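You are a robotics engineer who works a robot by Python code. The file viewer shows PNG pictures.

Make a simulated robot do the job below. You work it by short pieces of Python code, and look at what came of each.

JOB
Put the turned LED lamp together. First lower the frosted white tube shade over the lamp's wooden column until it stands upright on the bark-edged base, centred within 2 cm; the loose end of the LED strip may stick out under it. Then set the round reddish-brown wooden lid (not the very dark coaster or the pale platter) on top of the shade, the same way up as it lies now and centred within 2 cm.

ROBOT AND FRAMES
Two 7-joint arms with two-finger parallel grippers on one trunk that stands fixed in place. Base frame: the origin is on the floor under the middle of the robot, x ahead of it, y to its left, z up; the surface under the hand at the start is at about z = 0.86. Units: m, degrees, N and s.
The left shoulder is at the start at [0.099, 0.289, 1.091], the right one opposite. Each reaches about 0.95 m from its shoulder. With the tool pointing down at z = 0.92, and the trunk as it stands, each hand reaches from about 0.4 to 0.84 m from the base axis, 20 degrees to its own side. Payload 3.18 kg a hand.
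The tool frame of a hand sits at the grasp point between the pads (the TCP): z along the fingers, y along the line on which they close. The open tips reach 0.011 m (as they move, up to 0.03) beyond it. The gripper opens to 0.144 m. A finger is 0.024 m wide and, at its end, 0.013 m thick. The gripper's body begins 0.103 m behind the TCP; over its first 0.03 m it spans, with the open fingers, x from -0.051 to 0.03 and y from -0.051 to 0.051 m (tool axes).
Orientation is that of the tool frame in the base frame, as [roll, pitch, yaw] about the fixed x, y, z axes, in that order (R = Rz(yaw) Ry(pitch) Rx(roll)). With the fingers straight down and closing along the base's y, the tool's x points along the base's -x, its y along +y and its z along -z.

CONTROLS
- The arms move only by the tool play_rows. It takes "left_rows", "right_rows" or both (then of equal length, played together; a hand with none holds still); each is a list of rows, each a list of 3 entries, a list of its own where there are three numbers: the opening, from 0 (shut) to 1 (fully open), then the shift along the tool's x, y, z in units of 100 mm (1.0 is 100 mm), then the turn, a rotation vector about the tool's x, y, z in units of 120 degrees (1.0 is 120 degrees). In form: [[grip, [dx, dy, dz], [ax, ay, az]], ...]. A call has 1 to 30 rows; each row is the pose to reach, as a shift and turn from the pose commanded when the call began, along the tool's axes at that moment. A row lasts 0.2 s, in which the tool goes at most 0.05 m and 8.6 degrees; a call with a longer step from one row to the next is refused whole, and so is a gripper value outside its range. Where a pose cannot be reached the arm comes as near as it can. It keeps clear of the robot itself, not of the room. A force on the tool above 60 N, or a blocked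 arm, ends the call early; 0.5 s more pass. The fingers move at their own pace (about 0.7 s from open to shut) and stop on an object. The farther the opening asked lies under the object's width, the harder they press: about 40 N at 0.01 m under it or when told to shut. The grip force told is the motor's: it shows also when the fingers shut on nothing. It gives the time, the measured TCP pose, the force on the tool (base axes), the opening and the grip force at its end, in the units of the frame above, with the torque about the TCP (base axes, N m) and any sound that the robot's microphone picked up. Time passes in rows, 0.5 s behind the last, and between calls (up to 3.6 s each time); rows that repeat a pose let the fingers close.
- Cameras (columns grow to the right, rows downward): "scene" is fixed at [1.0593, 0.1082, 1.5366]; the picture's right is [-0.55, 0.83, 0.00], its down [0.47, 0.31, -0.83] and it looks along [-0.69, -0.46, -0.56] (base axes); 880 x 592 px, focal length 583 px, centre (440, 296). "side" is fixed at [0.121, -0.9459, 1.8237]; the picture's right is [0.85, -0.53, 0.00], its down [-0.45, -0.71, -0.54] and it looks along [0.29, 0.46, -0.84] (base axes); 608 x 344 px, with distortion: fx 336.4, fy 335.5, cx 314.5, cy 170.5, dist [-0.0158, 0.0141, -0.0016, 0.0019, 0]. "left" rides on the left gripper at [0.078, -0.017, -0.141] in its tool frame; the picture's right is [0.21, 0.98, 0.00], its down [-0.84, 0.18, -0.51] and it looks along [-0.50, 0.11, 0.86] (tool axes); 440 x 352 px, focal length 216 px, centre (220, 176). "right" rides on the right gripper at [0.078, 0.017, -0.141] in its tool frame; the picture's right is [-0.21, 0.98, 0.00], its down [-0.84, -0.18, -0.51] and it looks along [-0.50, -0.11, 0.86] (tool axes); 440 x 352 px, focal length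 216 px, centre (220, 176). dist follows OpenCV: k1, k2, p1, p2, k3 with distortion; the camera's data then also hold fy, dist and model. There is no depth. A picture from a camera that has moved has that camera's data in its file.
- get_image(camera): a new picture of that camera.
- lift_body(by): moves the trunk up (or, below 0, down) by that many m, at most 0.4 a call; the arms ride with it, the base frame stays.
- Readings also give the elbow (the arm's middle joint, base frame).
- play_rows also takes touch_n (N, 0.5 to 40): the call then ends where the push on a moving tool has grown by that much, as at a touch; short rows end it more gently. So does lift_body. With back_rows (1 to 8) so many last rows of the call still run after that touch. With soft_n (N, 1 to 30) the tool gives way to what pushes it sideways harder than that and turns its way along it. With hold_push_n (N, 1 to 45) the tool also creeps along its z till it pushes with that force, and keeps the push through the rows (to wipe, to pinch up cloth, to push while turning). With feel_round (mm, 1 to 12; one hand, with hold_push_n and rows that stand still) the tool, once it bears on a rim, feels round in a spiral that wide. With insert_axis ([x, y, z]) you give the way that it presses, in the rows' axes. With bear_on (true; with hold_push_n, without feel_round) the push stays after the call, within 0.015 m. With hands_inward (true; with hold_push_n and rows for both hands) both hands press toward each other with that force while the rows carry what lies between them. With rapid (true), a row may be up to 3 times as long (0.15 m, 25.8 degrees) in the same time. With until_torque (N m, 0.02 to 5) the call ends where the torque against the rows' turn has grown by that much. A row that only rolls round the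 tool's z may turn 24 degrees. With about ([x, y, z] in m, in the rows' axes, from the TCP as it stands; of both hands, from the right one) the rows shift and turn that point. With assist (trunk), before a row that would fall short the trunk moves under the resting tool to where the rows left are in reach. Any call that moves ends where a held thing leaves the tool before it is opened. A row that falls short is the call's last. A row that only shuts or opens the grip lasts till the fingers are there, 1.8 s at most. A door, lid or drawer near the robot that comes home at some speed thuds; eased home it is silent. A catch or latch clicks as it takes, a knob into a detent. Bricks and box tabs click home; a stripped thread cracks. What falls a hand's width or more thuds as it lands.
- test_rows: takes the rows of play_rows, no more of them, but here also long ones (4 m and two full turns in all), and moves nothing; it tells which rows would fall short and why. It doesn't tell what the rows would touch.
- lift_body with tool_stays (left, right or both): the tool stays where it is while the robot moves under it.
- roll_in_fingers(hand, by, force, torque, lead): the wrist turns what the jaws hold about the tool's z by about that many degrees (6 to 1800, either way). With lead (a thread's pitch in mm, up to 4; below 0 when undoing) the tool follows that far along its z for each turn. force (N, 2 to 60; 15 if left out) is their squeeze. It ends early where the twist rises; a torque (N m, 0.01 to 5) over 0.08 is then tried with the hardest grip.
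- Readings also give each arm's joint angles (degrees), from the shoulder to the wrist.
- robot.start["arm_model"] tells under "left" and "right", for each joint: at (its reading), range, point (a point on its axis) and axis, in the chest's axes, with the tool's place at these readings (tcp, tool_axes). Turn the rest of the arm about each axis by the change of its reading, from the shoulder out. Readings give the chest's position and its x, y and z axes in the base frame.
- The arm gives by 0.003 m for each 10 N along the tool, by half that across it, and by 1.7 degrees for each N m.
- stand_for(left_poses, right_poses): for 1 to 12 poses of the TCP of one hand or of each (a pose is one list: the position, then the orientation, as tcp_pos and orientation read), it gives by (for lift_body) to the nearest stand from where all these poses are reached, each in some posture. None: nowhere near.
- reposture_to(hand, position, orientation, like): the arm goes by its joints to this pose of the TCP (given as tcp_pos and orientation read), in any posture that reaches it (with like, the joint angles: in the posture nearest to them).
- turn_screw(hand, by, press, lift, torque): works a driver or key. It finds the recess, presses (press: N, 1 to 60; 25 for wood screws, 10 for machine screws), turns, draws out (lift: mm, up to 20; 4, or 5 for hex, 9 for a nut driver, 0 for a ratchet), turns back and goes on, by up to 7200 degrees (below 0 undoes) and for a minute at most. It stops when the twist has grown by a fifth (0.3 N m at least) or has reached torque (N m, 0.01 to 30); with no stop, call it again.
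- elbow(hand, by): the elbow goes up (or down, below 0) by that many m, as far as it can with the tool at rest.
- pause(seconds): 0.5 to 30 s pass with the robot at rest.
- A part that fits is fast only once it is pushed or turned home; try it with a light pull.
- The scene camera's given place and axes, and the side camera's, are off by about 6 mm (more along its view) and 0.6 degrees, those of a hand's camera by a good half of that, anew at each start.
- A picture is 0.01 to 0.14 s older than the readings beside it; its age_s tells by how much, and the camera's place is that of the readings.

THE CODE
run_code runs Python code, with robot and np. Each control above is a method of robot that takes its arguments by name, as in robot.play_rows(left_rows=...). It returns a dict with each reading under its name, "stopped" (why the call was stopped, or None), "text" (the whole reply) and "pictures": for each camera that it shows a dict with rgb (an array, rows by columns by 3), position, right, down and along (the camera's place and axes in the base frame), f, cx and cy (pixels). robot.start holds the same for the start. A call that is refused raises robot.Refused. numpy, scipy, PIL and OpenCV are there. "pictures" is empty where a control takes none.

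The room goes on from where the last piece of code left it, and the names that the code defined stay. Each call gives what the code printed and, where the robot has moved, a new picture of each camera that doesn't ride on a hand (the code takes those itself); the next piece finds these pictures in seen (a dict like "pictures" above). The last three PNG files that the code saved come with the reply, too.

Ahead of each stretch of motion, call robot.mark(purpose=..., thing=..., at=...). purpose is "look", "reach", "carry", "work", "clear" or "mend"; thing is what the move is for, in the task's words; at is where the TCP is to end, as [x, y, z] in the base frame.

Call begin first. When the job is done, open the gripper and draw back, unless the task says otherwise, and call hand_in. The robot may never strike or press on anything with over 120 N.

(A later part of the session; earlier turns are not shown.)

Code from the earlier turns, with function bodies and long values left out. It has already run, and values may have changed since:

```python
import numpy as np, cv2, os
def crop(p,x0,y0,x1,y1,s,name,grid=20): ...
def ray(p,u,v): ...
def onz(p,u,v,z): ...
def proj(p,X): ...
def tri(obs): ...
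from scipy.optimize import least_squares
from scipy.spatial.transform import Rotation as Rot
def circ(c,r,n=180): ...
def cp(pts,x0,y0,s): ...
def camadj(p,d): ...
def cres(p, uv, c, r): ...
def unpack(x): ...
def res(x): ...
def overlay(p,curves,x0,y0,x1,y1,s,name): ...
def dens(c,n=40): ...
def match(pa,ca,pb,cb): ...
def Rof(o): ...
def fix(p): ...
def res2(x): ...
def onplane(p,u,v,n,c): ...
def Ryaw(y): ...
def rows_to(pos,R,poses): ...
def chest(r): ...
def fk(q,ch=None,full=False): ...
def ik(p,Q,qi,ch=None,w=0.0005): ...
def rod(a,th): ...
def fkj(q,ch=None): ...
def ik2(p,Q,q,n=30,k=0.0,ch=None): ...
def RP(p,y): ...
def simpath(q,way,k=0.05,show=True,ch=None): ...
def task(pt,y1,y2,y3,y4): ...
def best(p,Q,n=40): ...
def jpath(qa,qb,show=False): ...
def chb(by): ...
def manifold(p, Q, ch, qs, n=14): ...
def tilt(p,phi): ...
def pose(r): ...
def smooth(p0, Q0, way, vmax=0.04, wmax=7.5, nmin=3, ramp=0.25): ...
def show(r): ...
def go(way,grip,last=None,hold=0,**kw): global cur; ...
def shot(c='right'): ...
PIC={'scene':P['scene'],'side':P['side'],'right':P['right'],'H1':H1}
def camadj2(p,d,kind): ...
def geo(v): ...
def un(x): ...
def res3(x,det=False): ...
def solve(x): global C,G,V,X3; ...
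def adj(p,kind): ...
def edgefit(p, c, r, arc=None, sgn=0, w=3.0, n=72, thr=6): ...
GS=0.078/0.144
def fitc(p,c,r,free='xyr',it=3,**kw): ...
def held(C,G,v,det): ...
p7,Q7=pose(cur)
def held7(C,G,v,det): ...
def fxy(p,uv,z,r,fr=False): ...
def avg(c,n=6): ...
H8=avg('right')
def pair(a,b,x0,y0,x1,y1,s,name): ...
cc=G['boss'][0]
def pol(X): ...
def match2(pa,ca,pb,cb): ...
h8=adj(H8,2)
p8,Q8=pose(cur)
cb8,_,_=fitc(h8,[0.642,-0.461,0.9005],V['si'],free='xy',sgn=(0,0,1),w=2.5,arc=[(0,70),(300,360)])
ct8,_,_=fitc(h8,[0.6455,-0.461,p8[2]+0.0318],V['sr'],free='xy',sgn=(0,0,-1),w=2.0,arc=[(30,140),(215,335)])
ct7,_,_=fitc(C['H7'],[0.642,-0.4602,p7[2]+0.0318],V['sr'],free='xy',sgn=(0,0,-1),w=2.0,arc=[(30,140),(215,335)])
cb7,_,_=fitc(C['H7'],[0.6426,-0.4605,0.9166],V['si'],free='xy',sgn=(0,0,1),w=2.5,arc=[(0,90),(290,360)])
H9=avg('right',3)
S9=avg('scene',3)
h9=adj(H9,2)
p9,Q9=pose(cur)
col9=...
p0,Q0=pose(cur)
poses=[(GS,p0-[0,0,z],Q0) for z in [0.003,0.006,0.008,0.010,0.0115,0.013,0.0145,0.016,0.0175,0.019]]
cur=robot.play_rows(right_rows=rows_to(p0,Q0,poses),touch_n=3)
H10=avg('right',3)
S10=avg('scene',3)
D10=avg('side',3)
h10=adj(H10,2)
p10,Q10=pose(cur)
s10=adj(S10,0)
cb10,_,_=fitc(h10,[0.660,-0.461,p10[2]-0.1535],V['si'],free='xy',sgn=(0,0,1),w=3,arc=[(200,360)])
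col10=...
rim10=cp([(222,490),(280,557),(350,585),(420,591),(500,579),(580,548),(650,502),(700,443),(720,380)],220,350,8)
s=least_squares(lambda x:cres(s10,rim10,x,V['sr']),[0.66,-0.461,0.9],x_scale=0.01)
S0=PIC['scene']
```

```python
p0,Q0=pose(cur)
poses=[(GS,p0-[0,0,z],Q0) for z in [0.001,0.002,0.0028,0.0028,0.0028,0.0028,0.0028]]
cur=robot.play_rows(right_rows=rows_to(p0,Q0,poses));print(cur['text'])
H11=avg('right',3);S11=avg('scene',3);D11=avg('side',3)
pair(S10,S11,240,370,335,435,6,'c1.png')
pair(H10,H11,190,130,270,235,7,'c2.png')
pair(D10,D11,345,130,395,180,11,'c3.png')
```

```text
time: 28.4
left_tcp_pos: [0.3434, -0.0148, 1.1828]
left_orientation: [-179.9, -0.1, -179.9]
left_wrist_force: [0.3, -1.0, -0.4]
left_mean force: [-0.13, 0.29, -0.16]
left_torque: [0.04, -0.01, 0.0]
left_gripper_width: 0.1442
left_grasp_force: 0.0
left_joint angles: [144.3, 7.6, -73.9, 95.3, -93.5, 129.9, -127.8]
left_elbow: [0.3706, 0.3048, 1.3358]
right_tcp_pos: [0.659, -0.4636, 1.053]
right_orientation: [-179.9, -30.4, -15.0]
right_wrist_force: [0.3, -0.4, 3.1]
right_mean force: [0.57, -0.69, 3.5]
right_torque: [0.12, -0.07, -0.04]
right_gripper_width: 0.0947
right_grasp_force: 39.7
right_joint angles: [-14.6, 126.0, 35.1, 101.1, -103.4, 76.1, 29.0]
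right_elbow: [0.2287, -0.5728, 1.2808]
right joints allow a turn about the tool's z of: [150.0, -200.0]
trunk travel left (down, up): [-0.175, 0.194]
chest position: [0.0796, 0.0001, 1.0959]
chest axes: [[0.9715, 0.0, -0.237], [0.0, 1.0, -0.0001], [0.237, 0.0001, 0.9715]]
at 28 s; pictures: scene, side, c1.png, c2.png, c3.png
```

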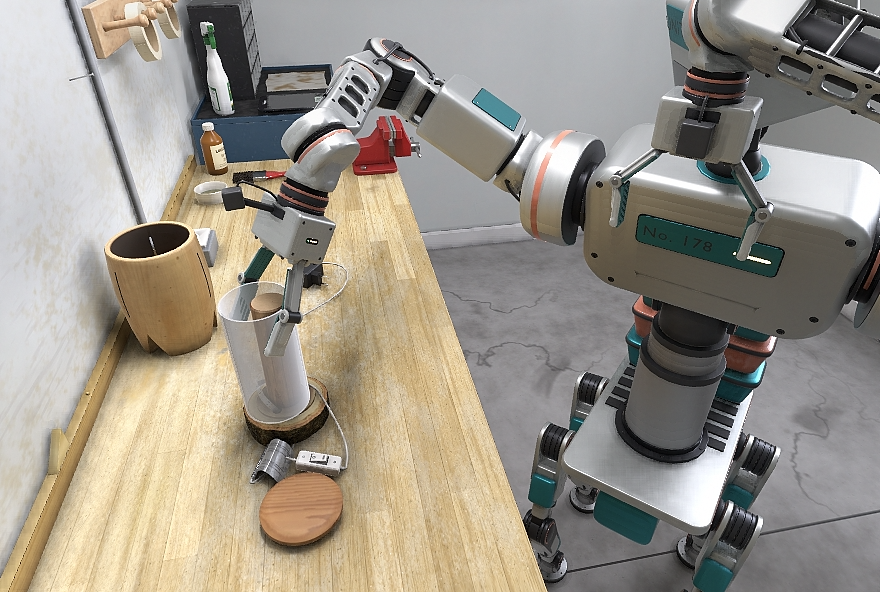

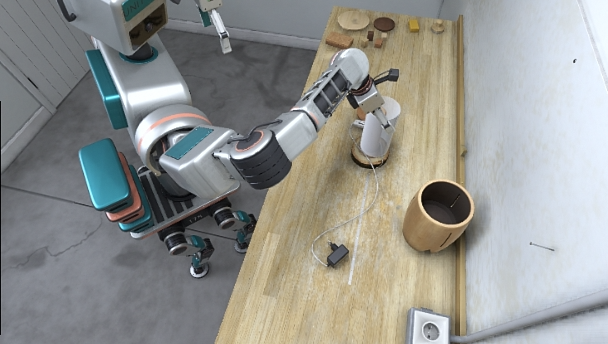

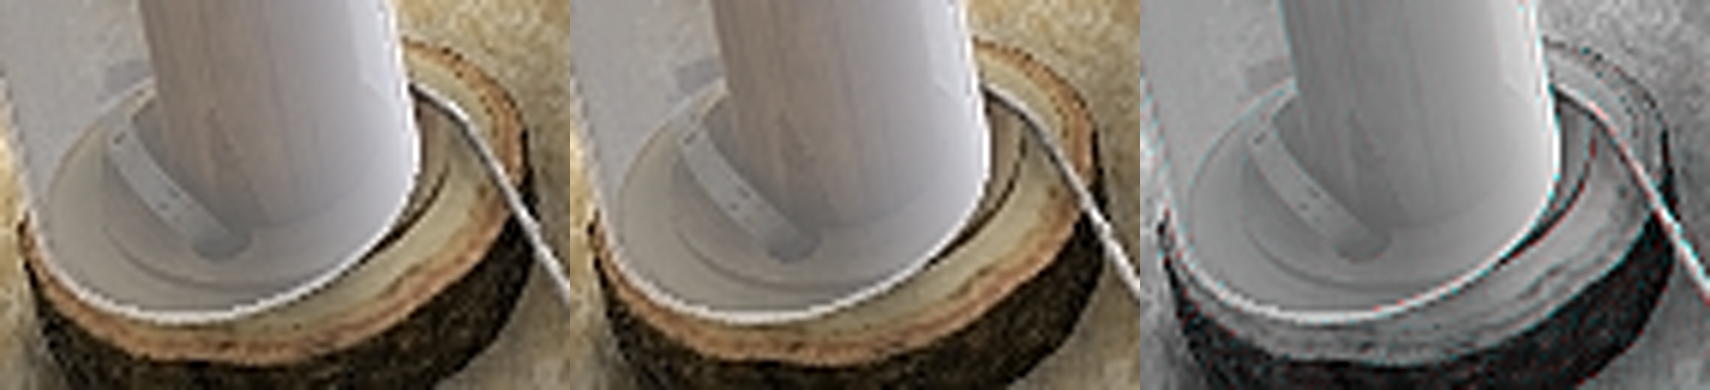

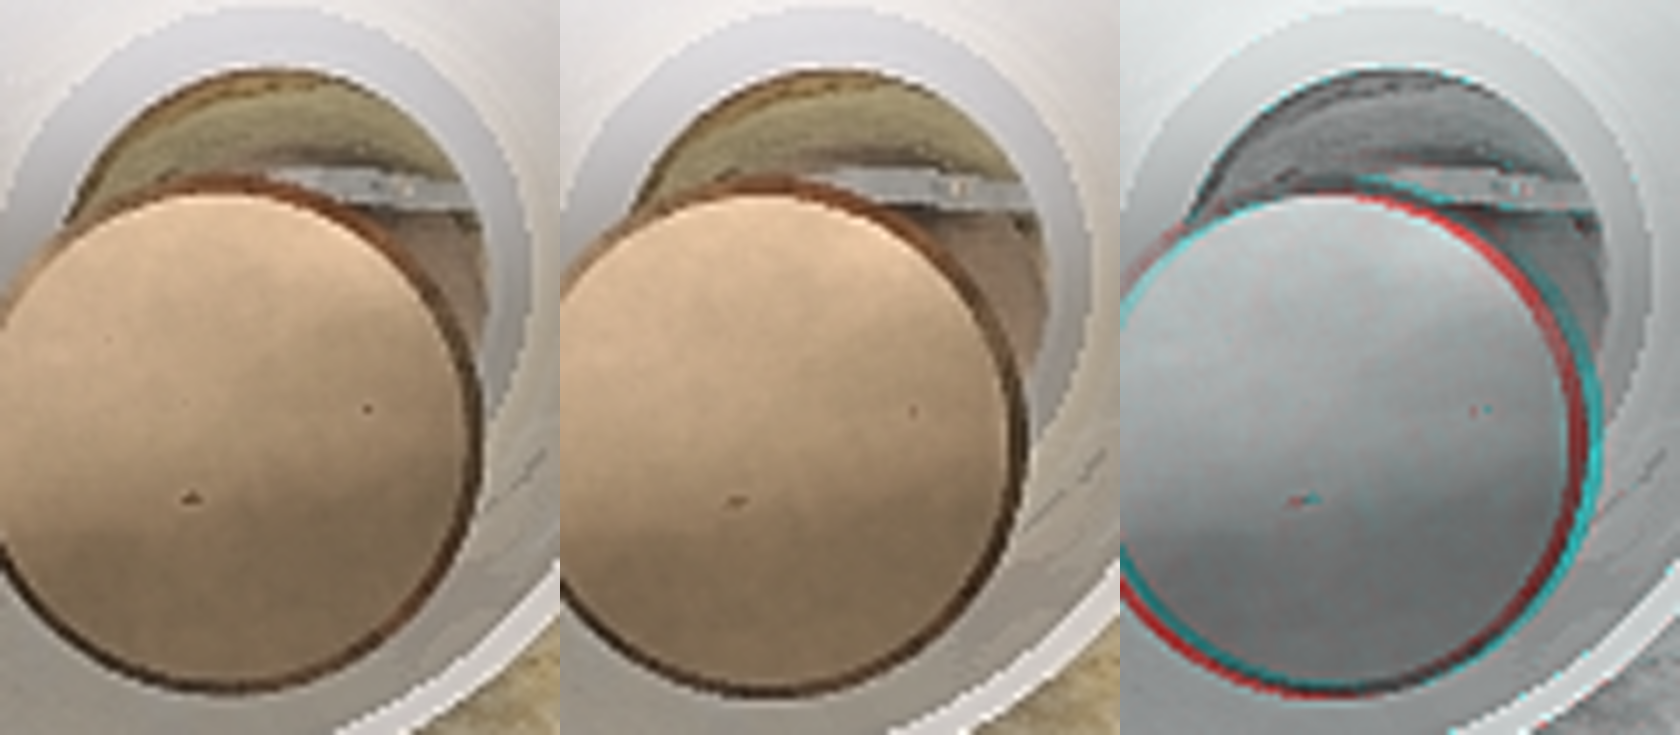

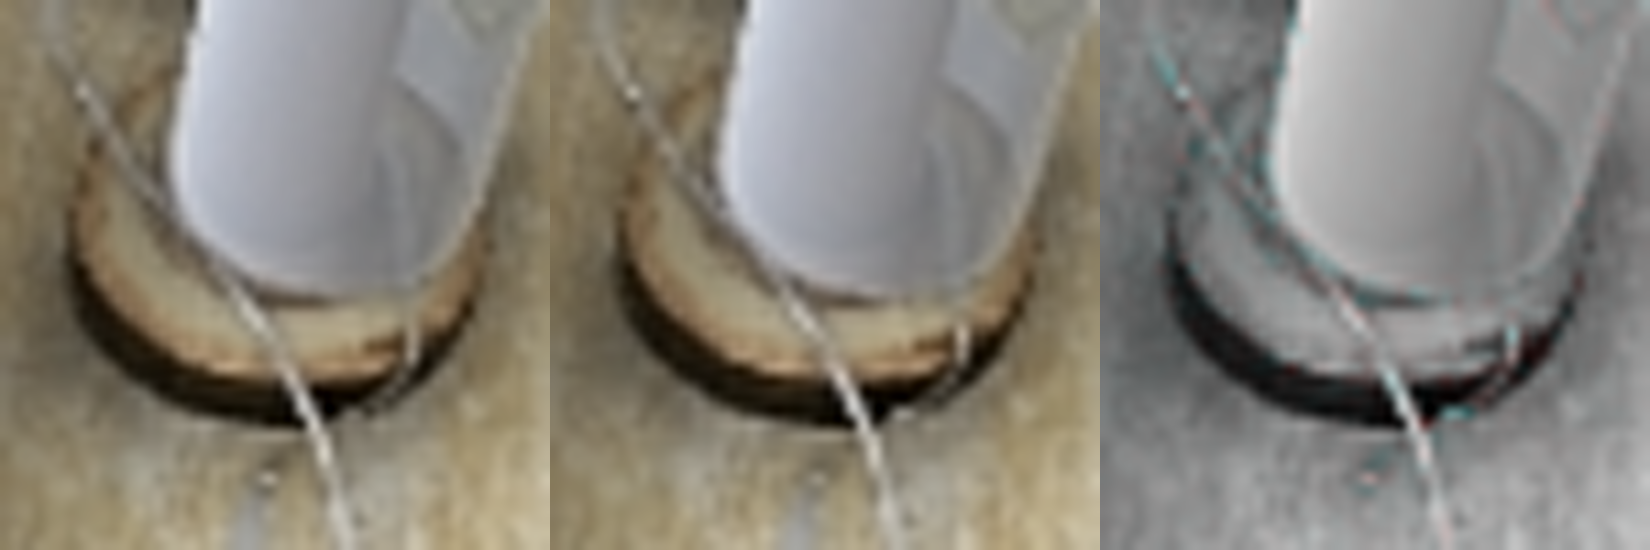

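```python
crop(H11,195,133,265,195,14,'c1.png',10)
crop(H8,225,130,270,205,14,'c2.png',10)
crop(H9,195,133,265,195,14,'c3.png',10)
```

```text
at 28 s; pictures: c1.png, c2.png, c3.png
```

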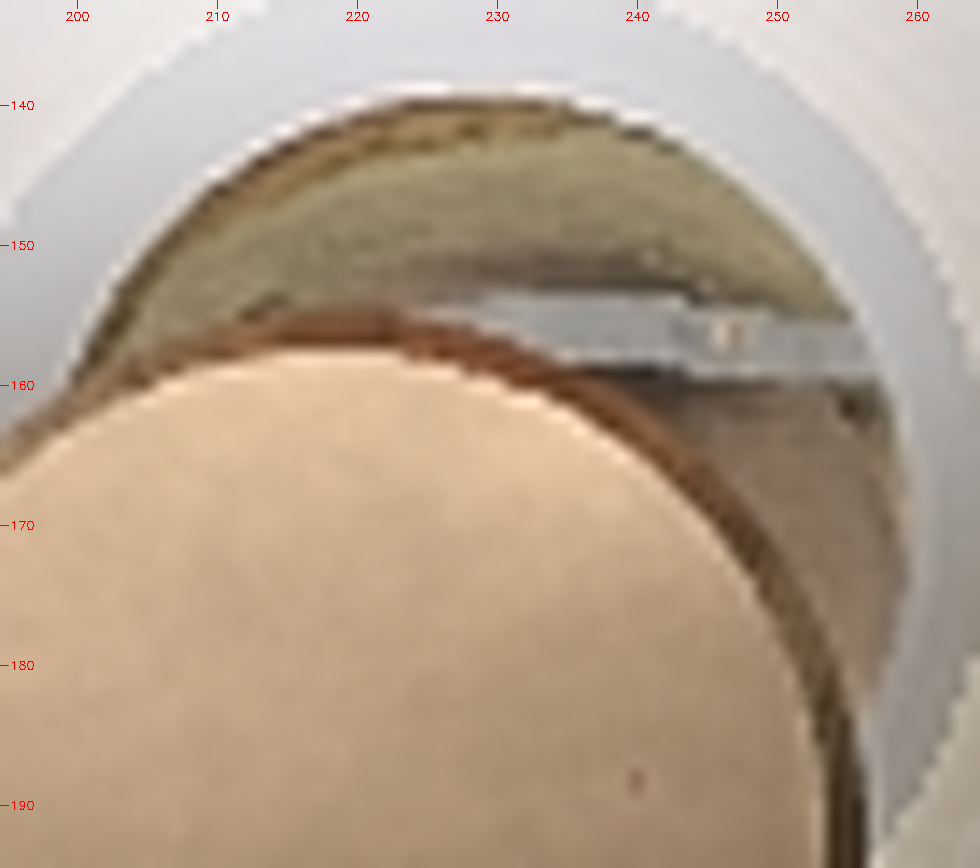

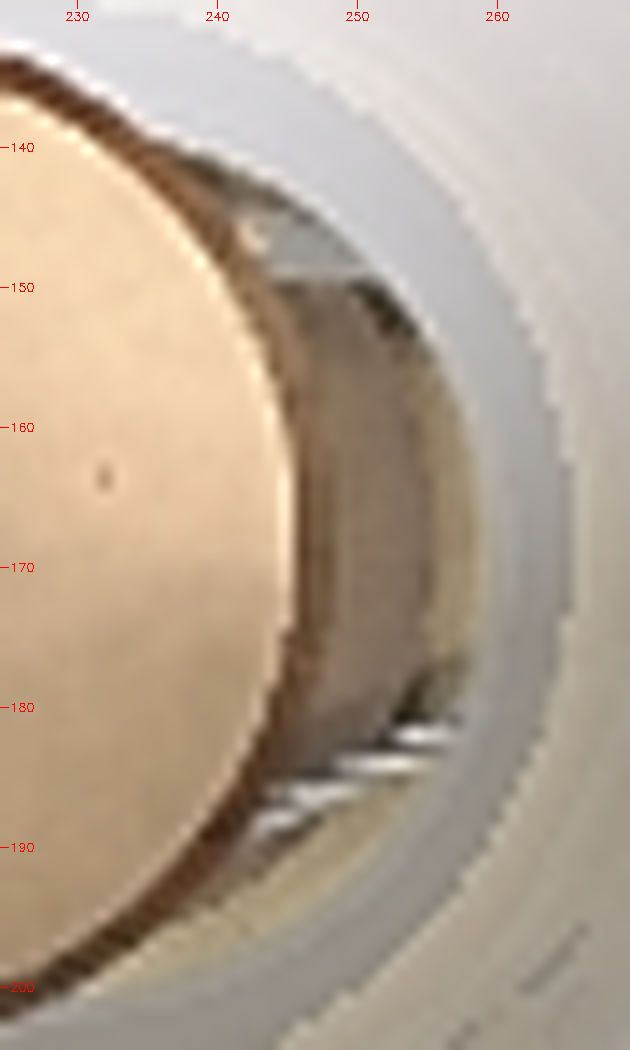

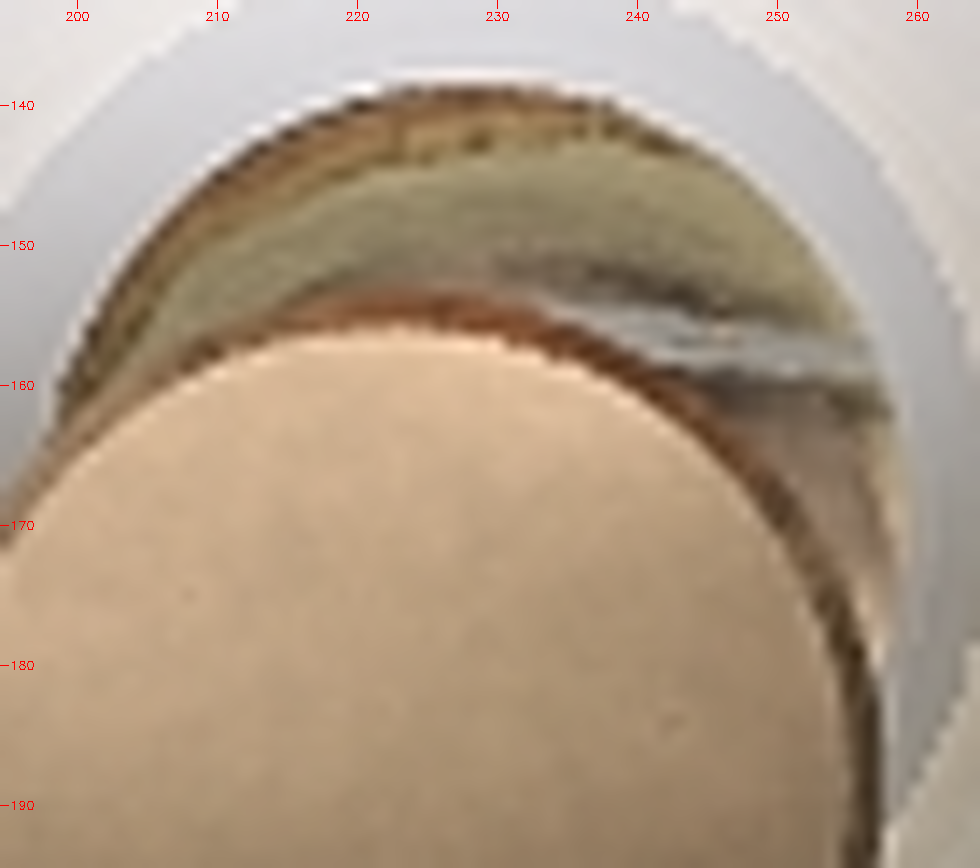

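```python
h11=adj(H11,2);p11,Q11=pose(cur)
def colfit(h,c0):
    c,r,_=fitc(h,[c0[0],c0[1],V['cz']],0.0247,free='xy',sgn=(1,1,1),w=2.5,it=3);return c
obs=[]
for n_,h,uv in [('H7',C['H7'],cp([(375,325),(405,395),(418,480),(410,580),(390,660),(270,835),(190,895)],225,130,14)),
 ('H8',h8,cp([(405,365),(428,450),(435,540),(425,640),(400,700),(290,845),(210,910)],225,130,14)),
 ('H9',h9,cp([(300,285),(370,258),(480,248),(590,255),(680,275),(865,465),(885,540),(895,580)],195,133,14)),
 ('H11',h11,cp([(410,255),(500,243),(600,247),(680,265),(880,470),(900,535)],195,133,14))]:
    c=colfit(h,[0.644,-0.4607]);obs.append((h,uv,c[:2]-cc[:2]))
def fb(x,r=None): return np.concatenate([cres(h,uv,np.r_[x[:2]+d,0.898],r or x[2]) for h,uv,d in obs])
s=least_squares(fb,[0.645,-0.459,0.043],x_scale=0.01);print('free',s.x,s.fun.round(1))
for r in(0.041,0.042,0.043,0.044):
    s=least_squares(lambda x:fb(x,r),[0.645,-0.459],x_scale=0.01);print(r,s.x.round(4),s.fun.std().round(2))
cb11,_,_=fitc(h11,[0.659,-0.462,0.8985],V['si'],free='xy',sgn=(0,0,1),w=3,arc=[(200,360)])
ct11,_,_=fitc(h11,[0.661,-0.463,p11[2]+0.0318],V['sr'],free='xy',sgn=(0,0,-1),w=2.5,arc=[(30,140),(215,335)])
print('pose offset in H11',obs[-1][2])
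bs=cp([(92,420),(100,495),(145,558),(230,608),(330,630),(430,633),(540,618),(640,585),(740,537),(820,475),(875,405),(900,330)],250,372,14)
for z in(0.895,0.897,0.899): print(z,fxy(C['scene'],bs,z,0.043,True))
```

```text
fit [ 0.644  -0.4604  1.0724] 0.0247 69 0.11
fit [ 0.6447 -0.461   1.0724] 0.0247 69 0.09
fit [ 0.643  -0.4608  1.0724] 0.0247 68 0.1
fit [ 0.6438 -0.4604  1.0724] 0.0247 50 0.63
free [ 0.64662079 -0.45761445  0.0438897 ] [ 0.2  0.3 -0.1 -0.4 -0.3  0.3  1.   0.7  0.3  0.1  0.2 -0.2 -0.7 -0.2
  0.2 -0.1 -0.8 -0.6  0.2  0.1 -0.4 -0.3 -0.1 -0.1  0.4  0.9 -0.1 -0.5]
0.041 [ 0.6468 -0.461 ] 0.93
0.042 [ 0.6467 -0.4598] 0.69
0.043 [ 0.6467 -0.4587] 0.5
0.044 [ 0.6466 -0.4575] 0.44
fit [ 0.6606 -0.4607  0.8985] 0.045 32 0.09
fit [ 0.6629 -0.4614  1.0848] 0.0479 46 0.51
pose offset in H11 [-2.19207589e-04  4.17702937e-06]
0.895 (array([ 0.6439, -0.4615,  0.0441]), array([-0.5,  0.2,  0.4,  0.3, -0.1, -0.2, -0.2, -0.3, -0.1,  0.1,  0.2,
        0. ]))
0.897 (array([ 0.6452, -0.4597,  0.044 ]), array([-0.5,  0.2,  0.4,  0.3, -0.1, -0.2, -0.2, -0.3, -0.1,  0.1,  0.2,
        0. ]))
0.899 (array([ 0.6465, -0.4579,  0.0438]), array([-0.5,  0.2,  0.4,  0.3, -0.1, -0.2, -0.2, -0.3, -0.1,  0.1,  0.2,
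        0. ]))
at 28 s; pictures: none, as the robot has not moved
```

```python
p0,Q0=pose(cur);bo=np.array([0.0016,0.0029,-0.1535])
def shade_pose(dB,ry,rx=0):
    R=Rot.from_euler('xy',[rx,ry],degrees=True).as_matrix()
    return p0+bo+np.array(dB)-R@bo,R@Q0
seq=[([0,0,0.0026],-0.8),([-0.001,0.001,0.003],-1.9),([-0.004,0.002,0.003],-1.9),([-0.008,0.003,0.003],-1.9),([-0.012,0.004,0.003],-1.9),([-0.016,0.004,0.003],-1.9),([-0.020,0.004,0.003],-1.9),([-0.023,0.004,0.003],-1.9),([-0.0245,0.004,0.003],-1.9)]
poses=[(GS,*shade_pose(d,r)) for d,r in seq]
robot.mark(purpose='mend',thing='cord lying across the lamp base',at=poses[-1][1].tolist())
cur=robot.play_rows(right_rows=rows_to(p0,Q0,poses));show(cur)
H12=avg('right',3);S12=avg('scene',3);D12=avg('side',3)
crop(H12,125,75,300,255,6,'c1.png',10)
crop(S12,220,350,360,480,8,'c2.png',10)
pair(D11,D12,345,120,395,215,10,'c3.png')
```

```text
{'stopped': None, 'right_tcp_pos': [0.6305, -0.4588, 1.0534], 'right_orientation': [-180.0, -31.9, -15.0], 'right_wrist_force': [-0.1, 0.1, -1.2], 'right_torque': [0.01, 0.0, 0.0], 'right_gripper_width': 0.0947, 'right_grasp_force': 40.1, 'right_joint angles': [-8.8, 122.6, 32.5, 108.7, -107.2, 77.5, 32.6], 'right_elbow': [0.2034, -0.5844, 1.276], 'chest position': [0.08, -0.0001, 1.0959]}
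[]
at 31 s; pictures: scene, side, c1.png, c2.png, c3.png
```

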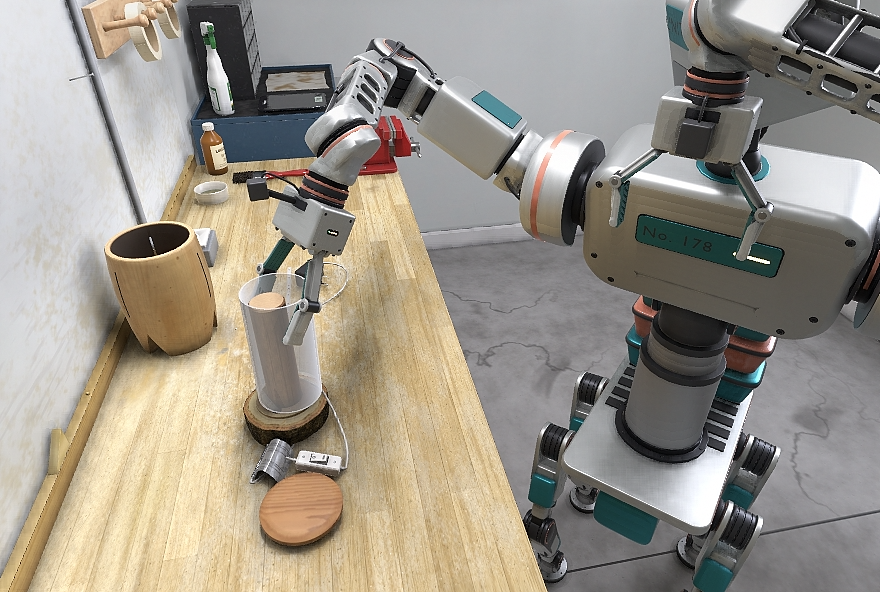

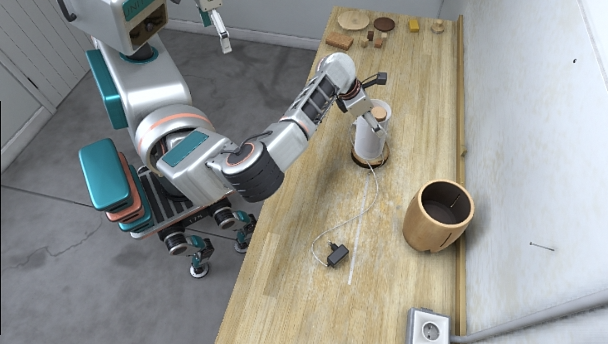

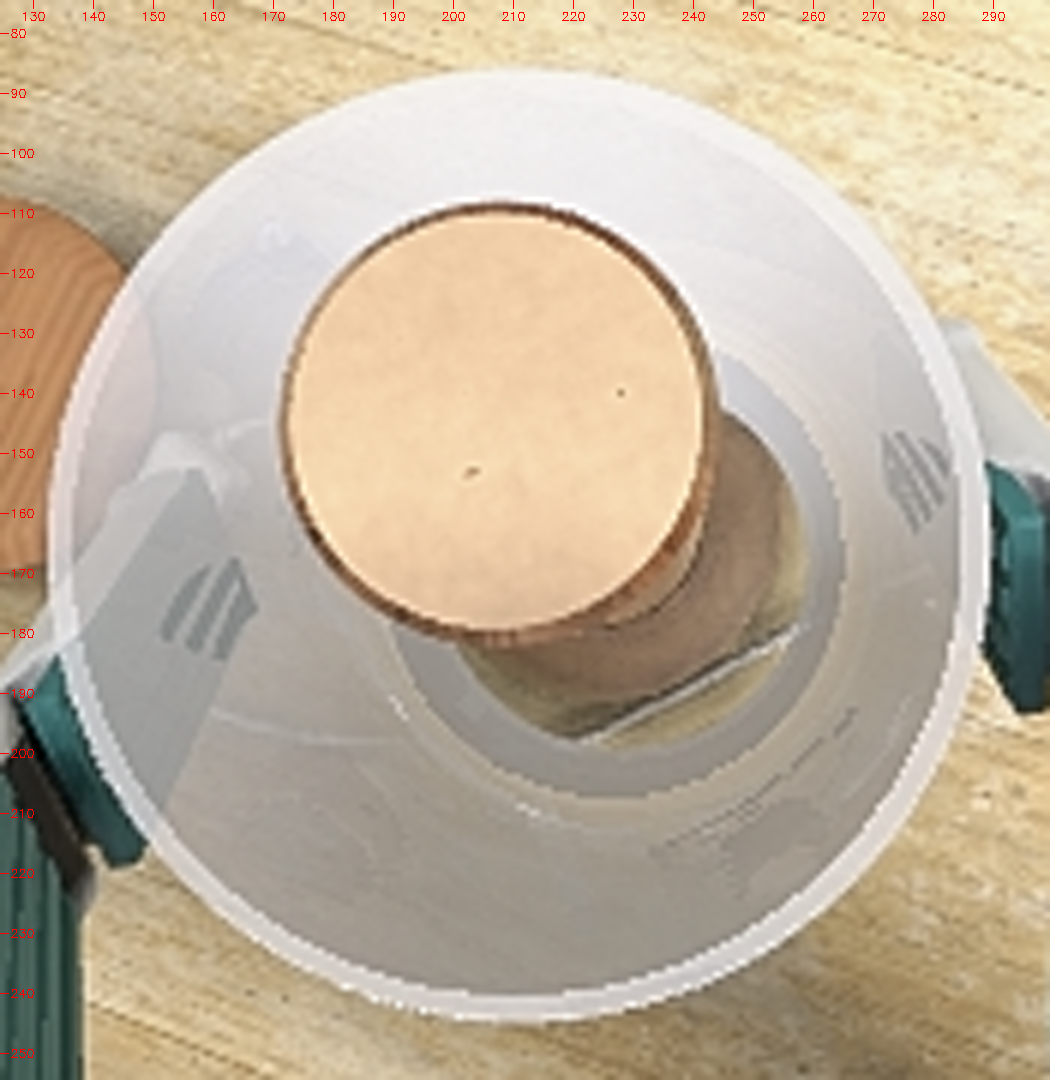

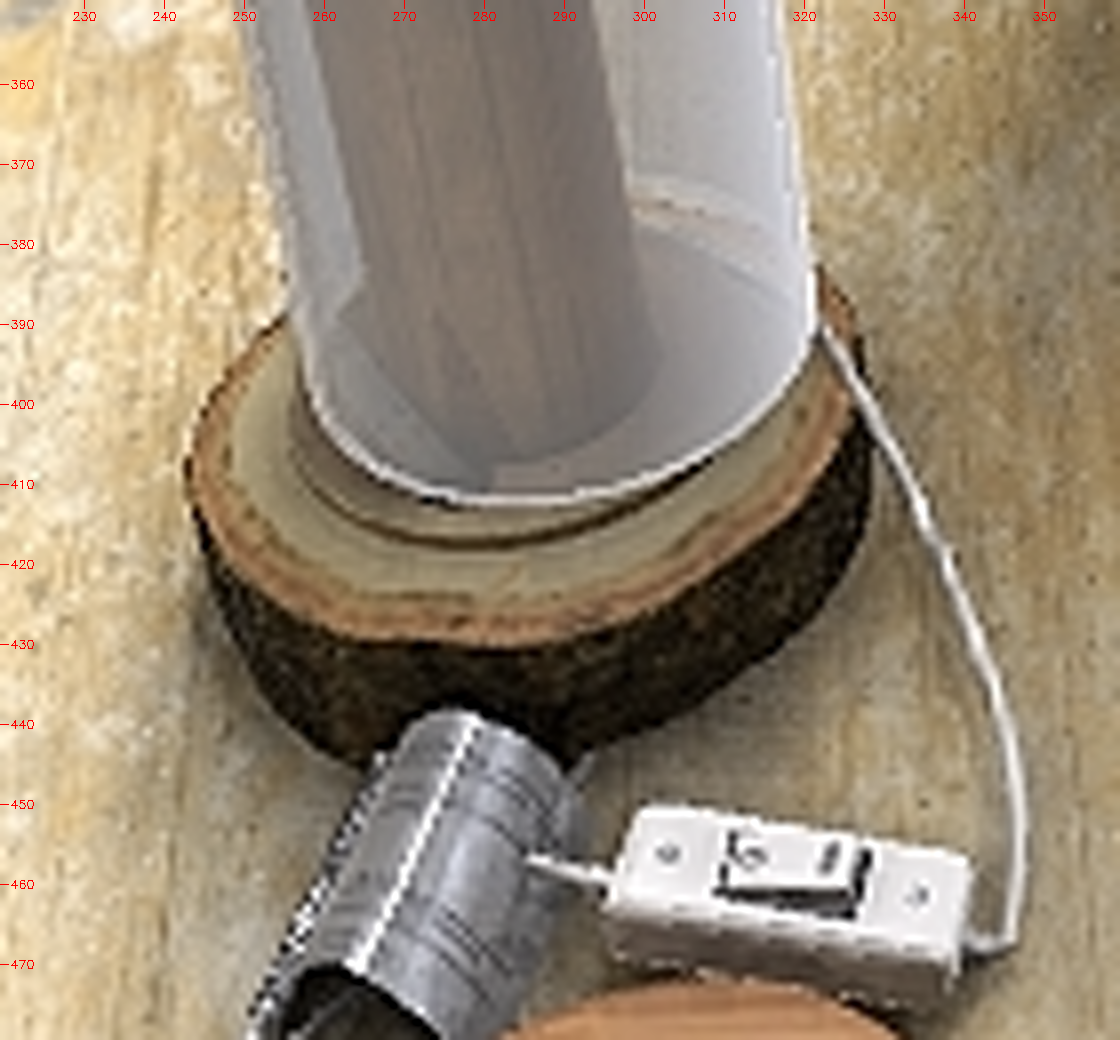

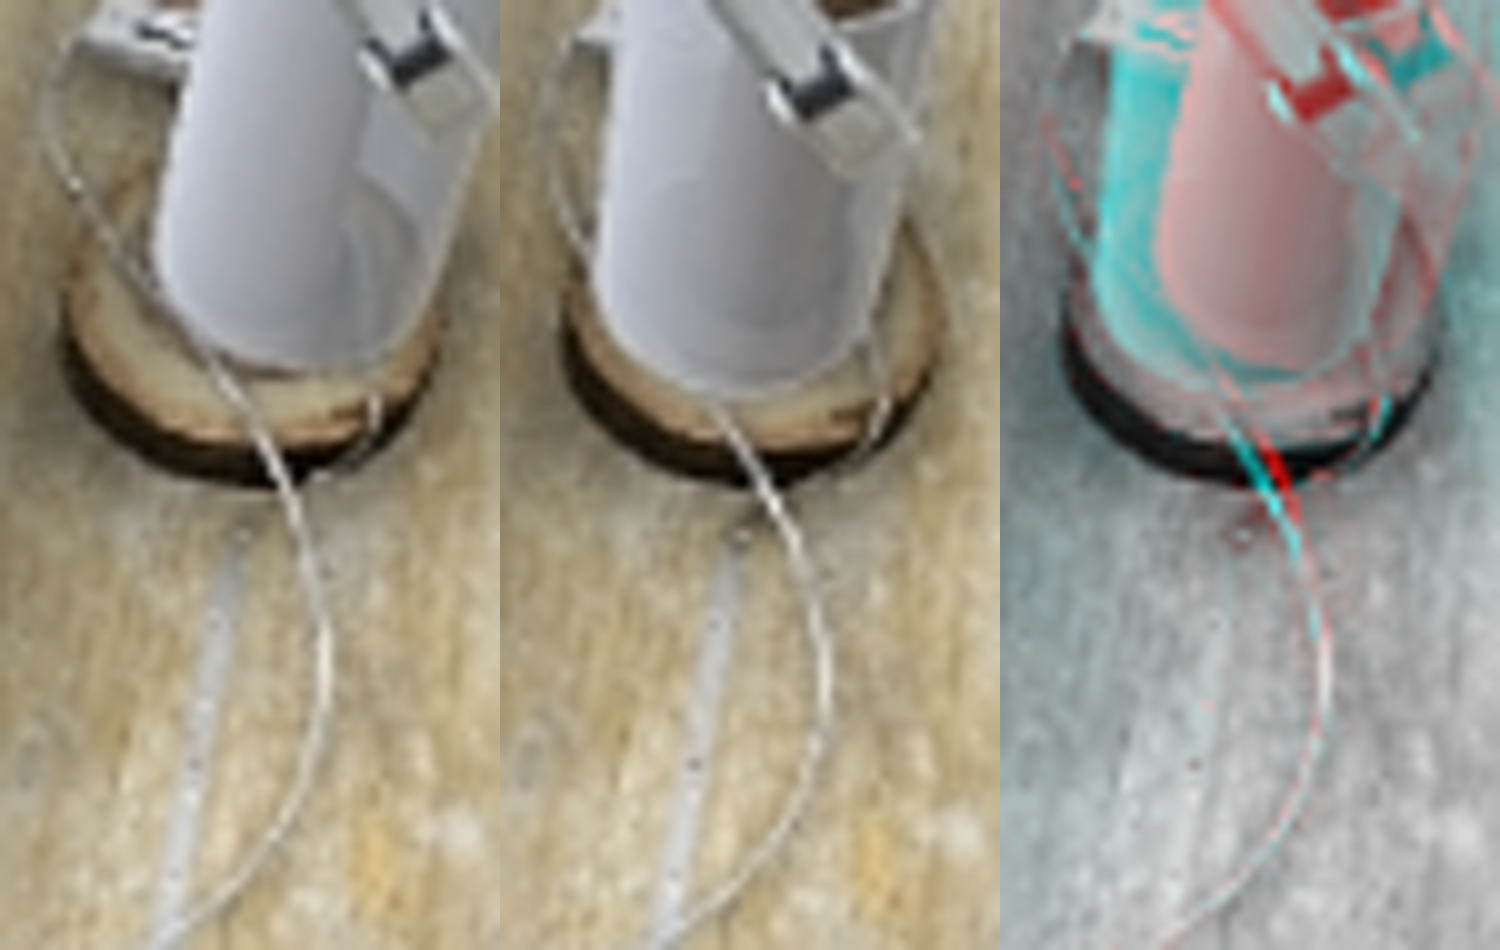

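```python
H12=avg('right',8);h12=adj(H12,2);p12,Q12=pose(cur)
crop(H12,195,140,265,205,15,'c1.png',10)
col12=colfit(adj(H12,2),[0.644,-0.4607])
crop(S12,295,370,350,475,10,'c2.png',10)
```

```text
fit [ 0.6449 -0.4612  1.0724] 0.0247 72 0.22
at 31 s; pictures: c1.png, c2.png
```

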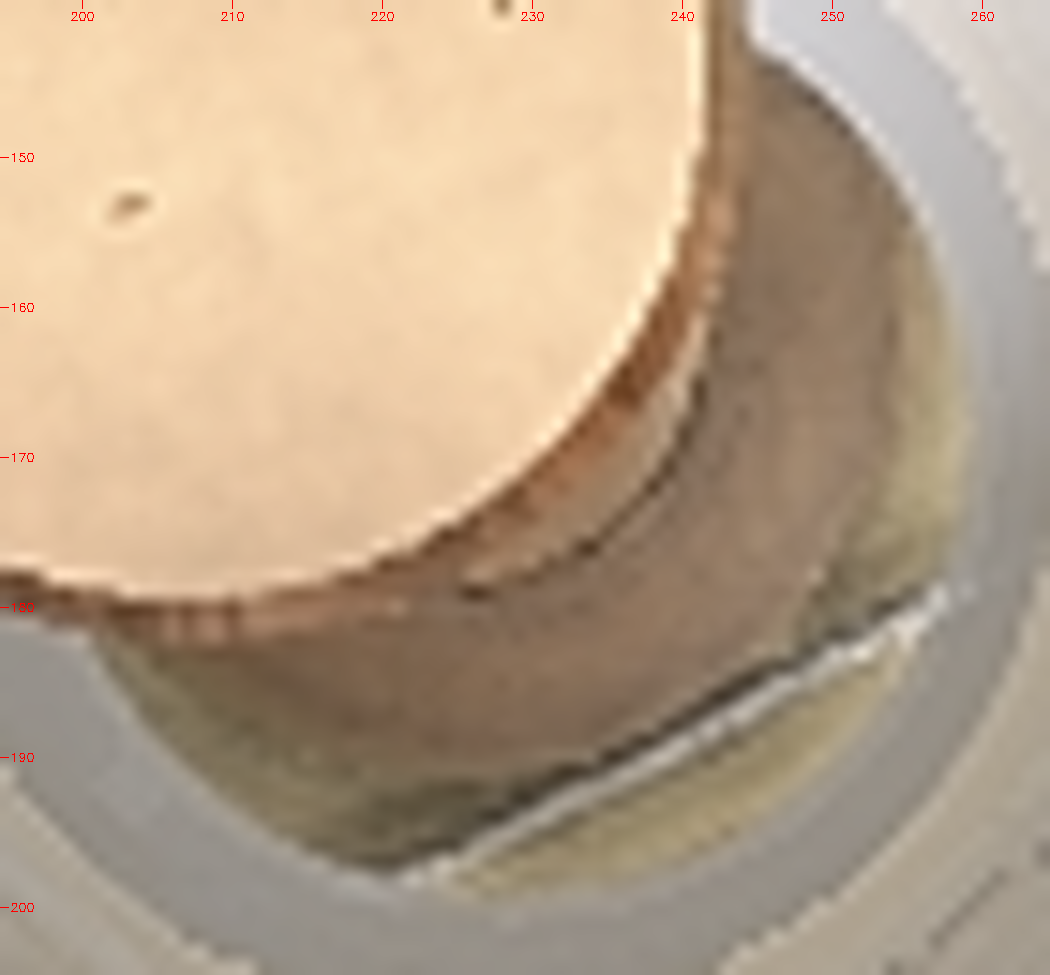

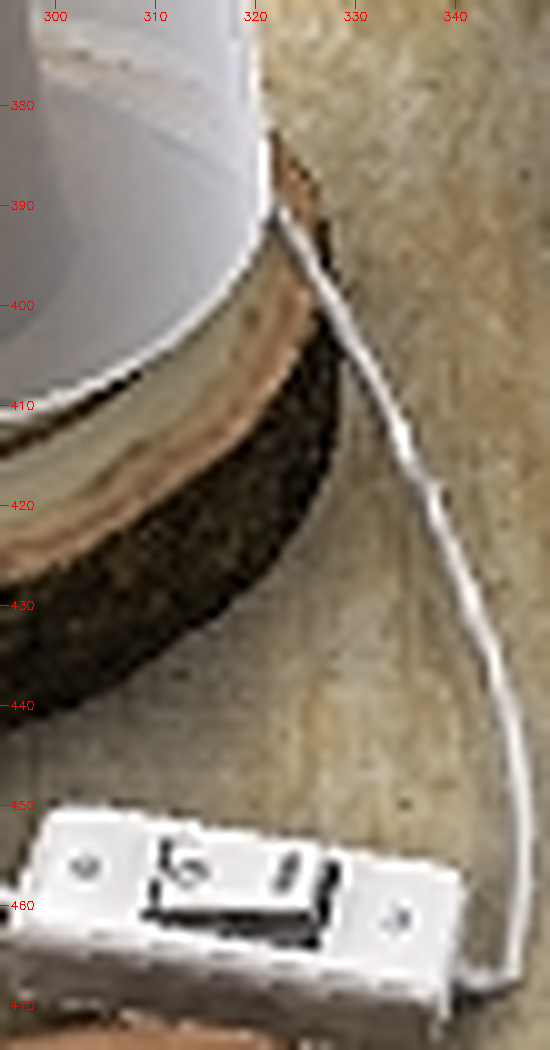

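```python
foot=cp([(470,592),(530,578),(590,548),(650,490),(690,420),(705,370)],195,140,15)
bo12=cp([(897,250),(900,330),(895,420),(872,500),(835,565),(795,620),(480,772),(400,770)],195,140,15)
rim12=cp([(90,630),(130,700),(200,775),(290,840),(390,880),(500,897),(620,880),(740,835),(850,750),(915,660),(960,530),(968,420),(945,300),(900,195),(830,110),(770,60)],195,140,15)
print('foot',fxy(h12,foot,0.899,0.025));print('boss',fxy(h12,bo12,0.899,0.0439),fxy(h12,bo12[:6],0.899,0.0439));print('rim',fxy(h12,rim12,0.900,0.045,True))
ct12,_,_=fitc(h12,[0.632,-0.457,p12[2]+0.0318],V['sr'],free='xy',sgn=(0,0,-1),w=3,it=5,arc=[(30,140),(215,335)])
for q in cp([(410,876),(500,832),(600,782),(700,733),(800,682),(900,630)],195,140,15):
    X=onz(h12,*q,0.897);print(X.round(4),np.linalg.norm(X[:2]-[0.6474,-0.4585]).round(4))
overlay(h12,[circ([0.6474,-0.4585,0.899],0.0439,90),circ([0.6474,-0.4585,0.899],0.025,60)],195,140,265,205,15,'c1.png')
```

```text
foot (array([ 0.6465, -0.4592]), array([ 0.1, -0. , -0. , -0.1, -0. ,  0.2]))
boss (array([ 0.6472, -0.4598]), array([-0.1, -0.3,  0.1,  0.2,  0. ,  0.1, -0.1, -0.1])) (array([ 0.6468, -0.4596]), array([ 0.1, -0.2,  0.1,  0.2, -0.1, -0.1]))
rim (array([ 0.6351, -0.4598,  0.0449]), array([ 0.2,  0.2, -0.1, -0.1, -0.1, -0. , -0.2,  0. ,  0.2,  0.2,  0.1,
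       -0. , -0.2,  0. , -0.1, -0. ]))
fit [ 0.6314 -0.4579  1.0852] 0.0479 31 0.19
[ 0.6001 -0.4328  0.897 ] 0.0538
[ 0.6003 -0.4428  0.897 ] 0.0496
[ 0.6006 -0.4538  0.897 ] 0.047
[ 0.6009 -0.4648  0.897 ] 0.047
[ 0.6013 -0.4757  0.897 ] 0.0492
[ 0.6018 -0.4866  0.897 ] 0.0536
at 31 s; pictures: c1.png
```

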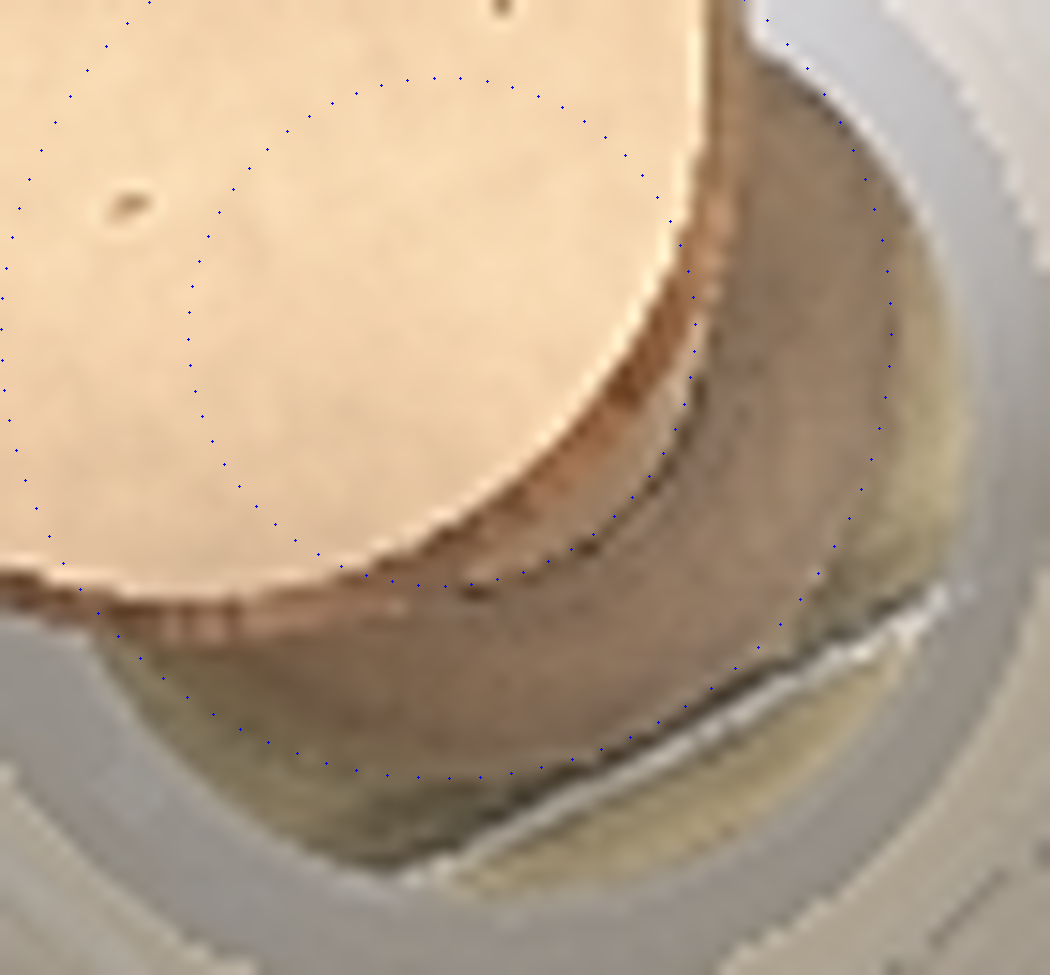

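```python
def topfit(h,p,c0):
    c=np.array([c0[0],c0[1],p[2]+0.0318])
    for w in (4,2.5,1.5):
        c,_,uv=fitc(h,c,V['sr'],free='xy',sgn=(-0.5,0,1) if False else (0.5,0,-1),w=w,it=1,arc=[(25,140),(215,335)])
    return c,uv
ct12,uv=topfit(h12,p12,[0.6314,-0.459])
overlay(h12,[circ(ct12,V['sr'],90),circ([0.6351,-0.4598,0.9],0.045,60)],125,75,300,255,6,'c1.png')
```

```text
fit [ 0.6313 -0.4581  1.0852] 0.0479 37 0.4
fit [ 0.6314 -0.458   1.0852] 0.0479 25 0.22
fit [ 0.6314 -0.458   1.0852] 0.0479 24 0.19
at 31 s; pictures: c1.png
```

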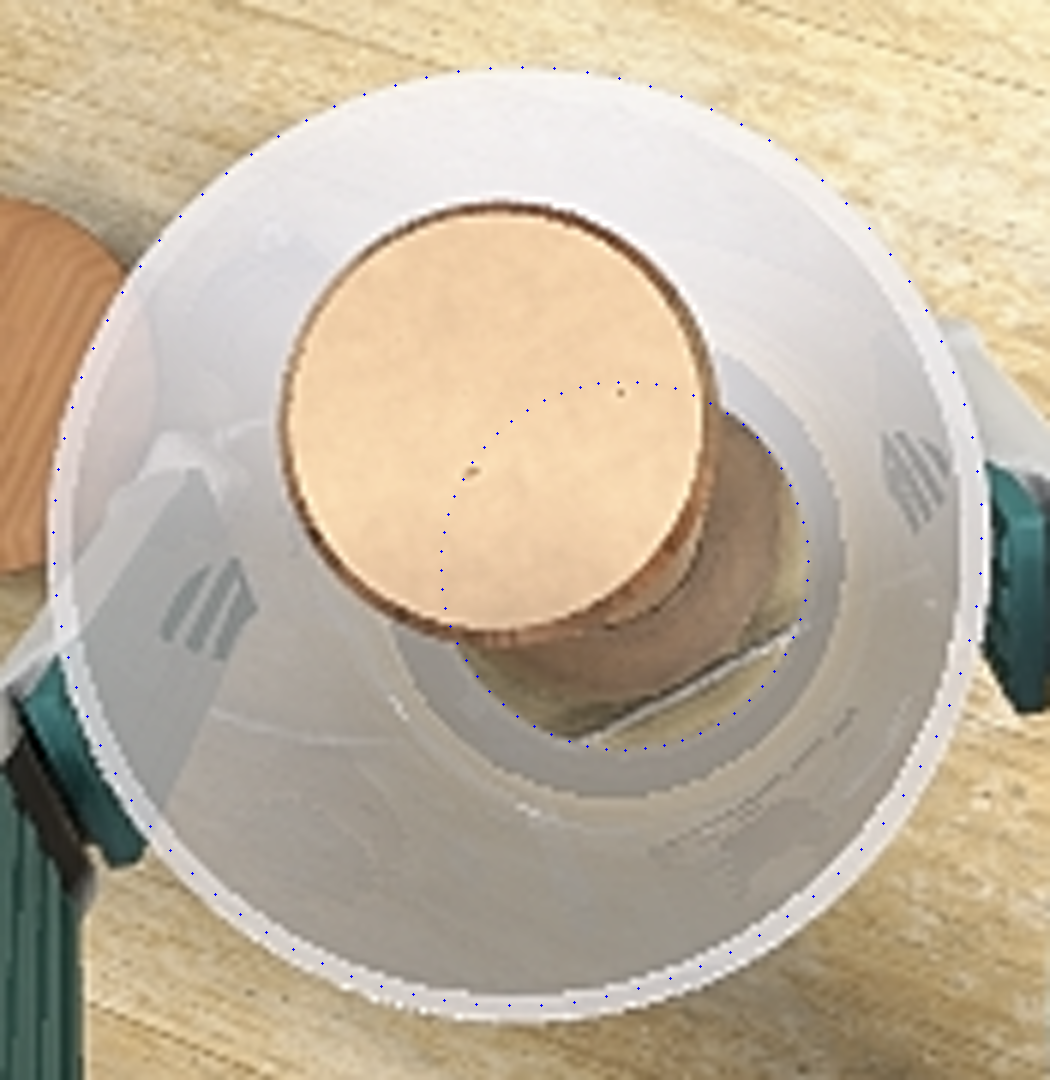

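```python
p0,Q0=pose(cur);bo=np.array([0.0046,-0.001,-0.1535])
seq=[([0.002,0.0001,0.0008],0.2,0.05),([0.006,0.0004,0.001],0.5,0.15),([0.010,0.0006,0.0008],0.9,0.25),([0.0119,0.0007,0.0005],1.0,0.3)]
poses=[(GS,*shade_pose(d,ry,rx)) for d,ry,rx in seq]
robot.mark(purpose='carry',thing='frosted white tube shade',at=(poses[-1][1]-[0,0,0.005]).tolist())
cur=robot.play_rows(right_rows=rows_to(p0,Q0,poses));show(cur)
H13=avg('right',8);S13=avg('scene',3)
crop(H13,195,130,270,205,14,'c1.png',10)
crop(S13,235,365,340,435,10,'c2.png',10)
```

```text
{'stopped': None, 'right_tcp_pos': [0.6427, -0.4582, 1.0546], 'right_orientation': [-179.7, -30.7, -15.1], 'right_wrist_force': [-0.4, 0.0, -2.1], 'right_torque': [-0.01, -0.01, 0.02], 'right_gripper_width': 0.0947, 'right_grasp_force': 40.1, 'right_joint angles': [-11.6, 124.7, 33.7, 104.9, -104.6, 76.8, 30.8], 'right_elbow': [0.2166, -0.5755, 1.28], 'chest position': [0.0799, -0.0001, 1.0959]}
[]
at 32 s; pictures: scene, side, c1.png, c2.png
```

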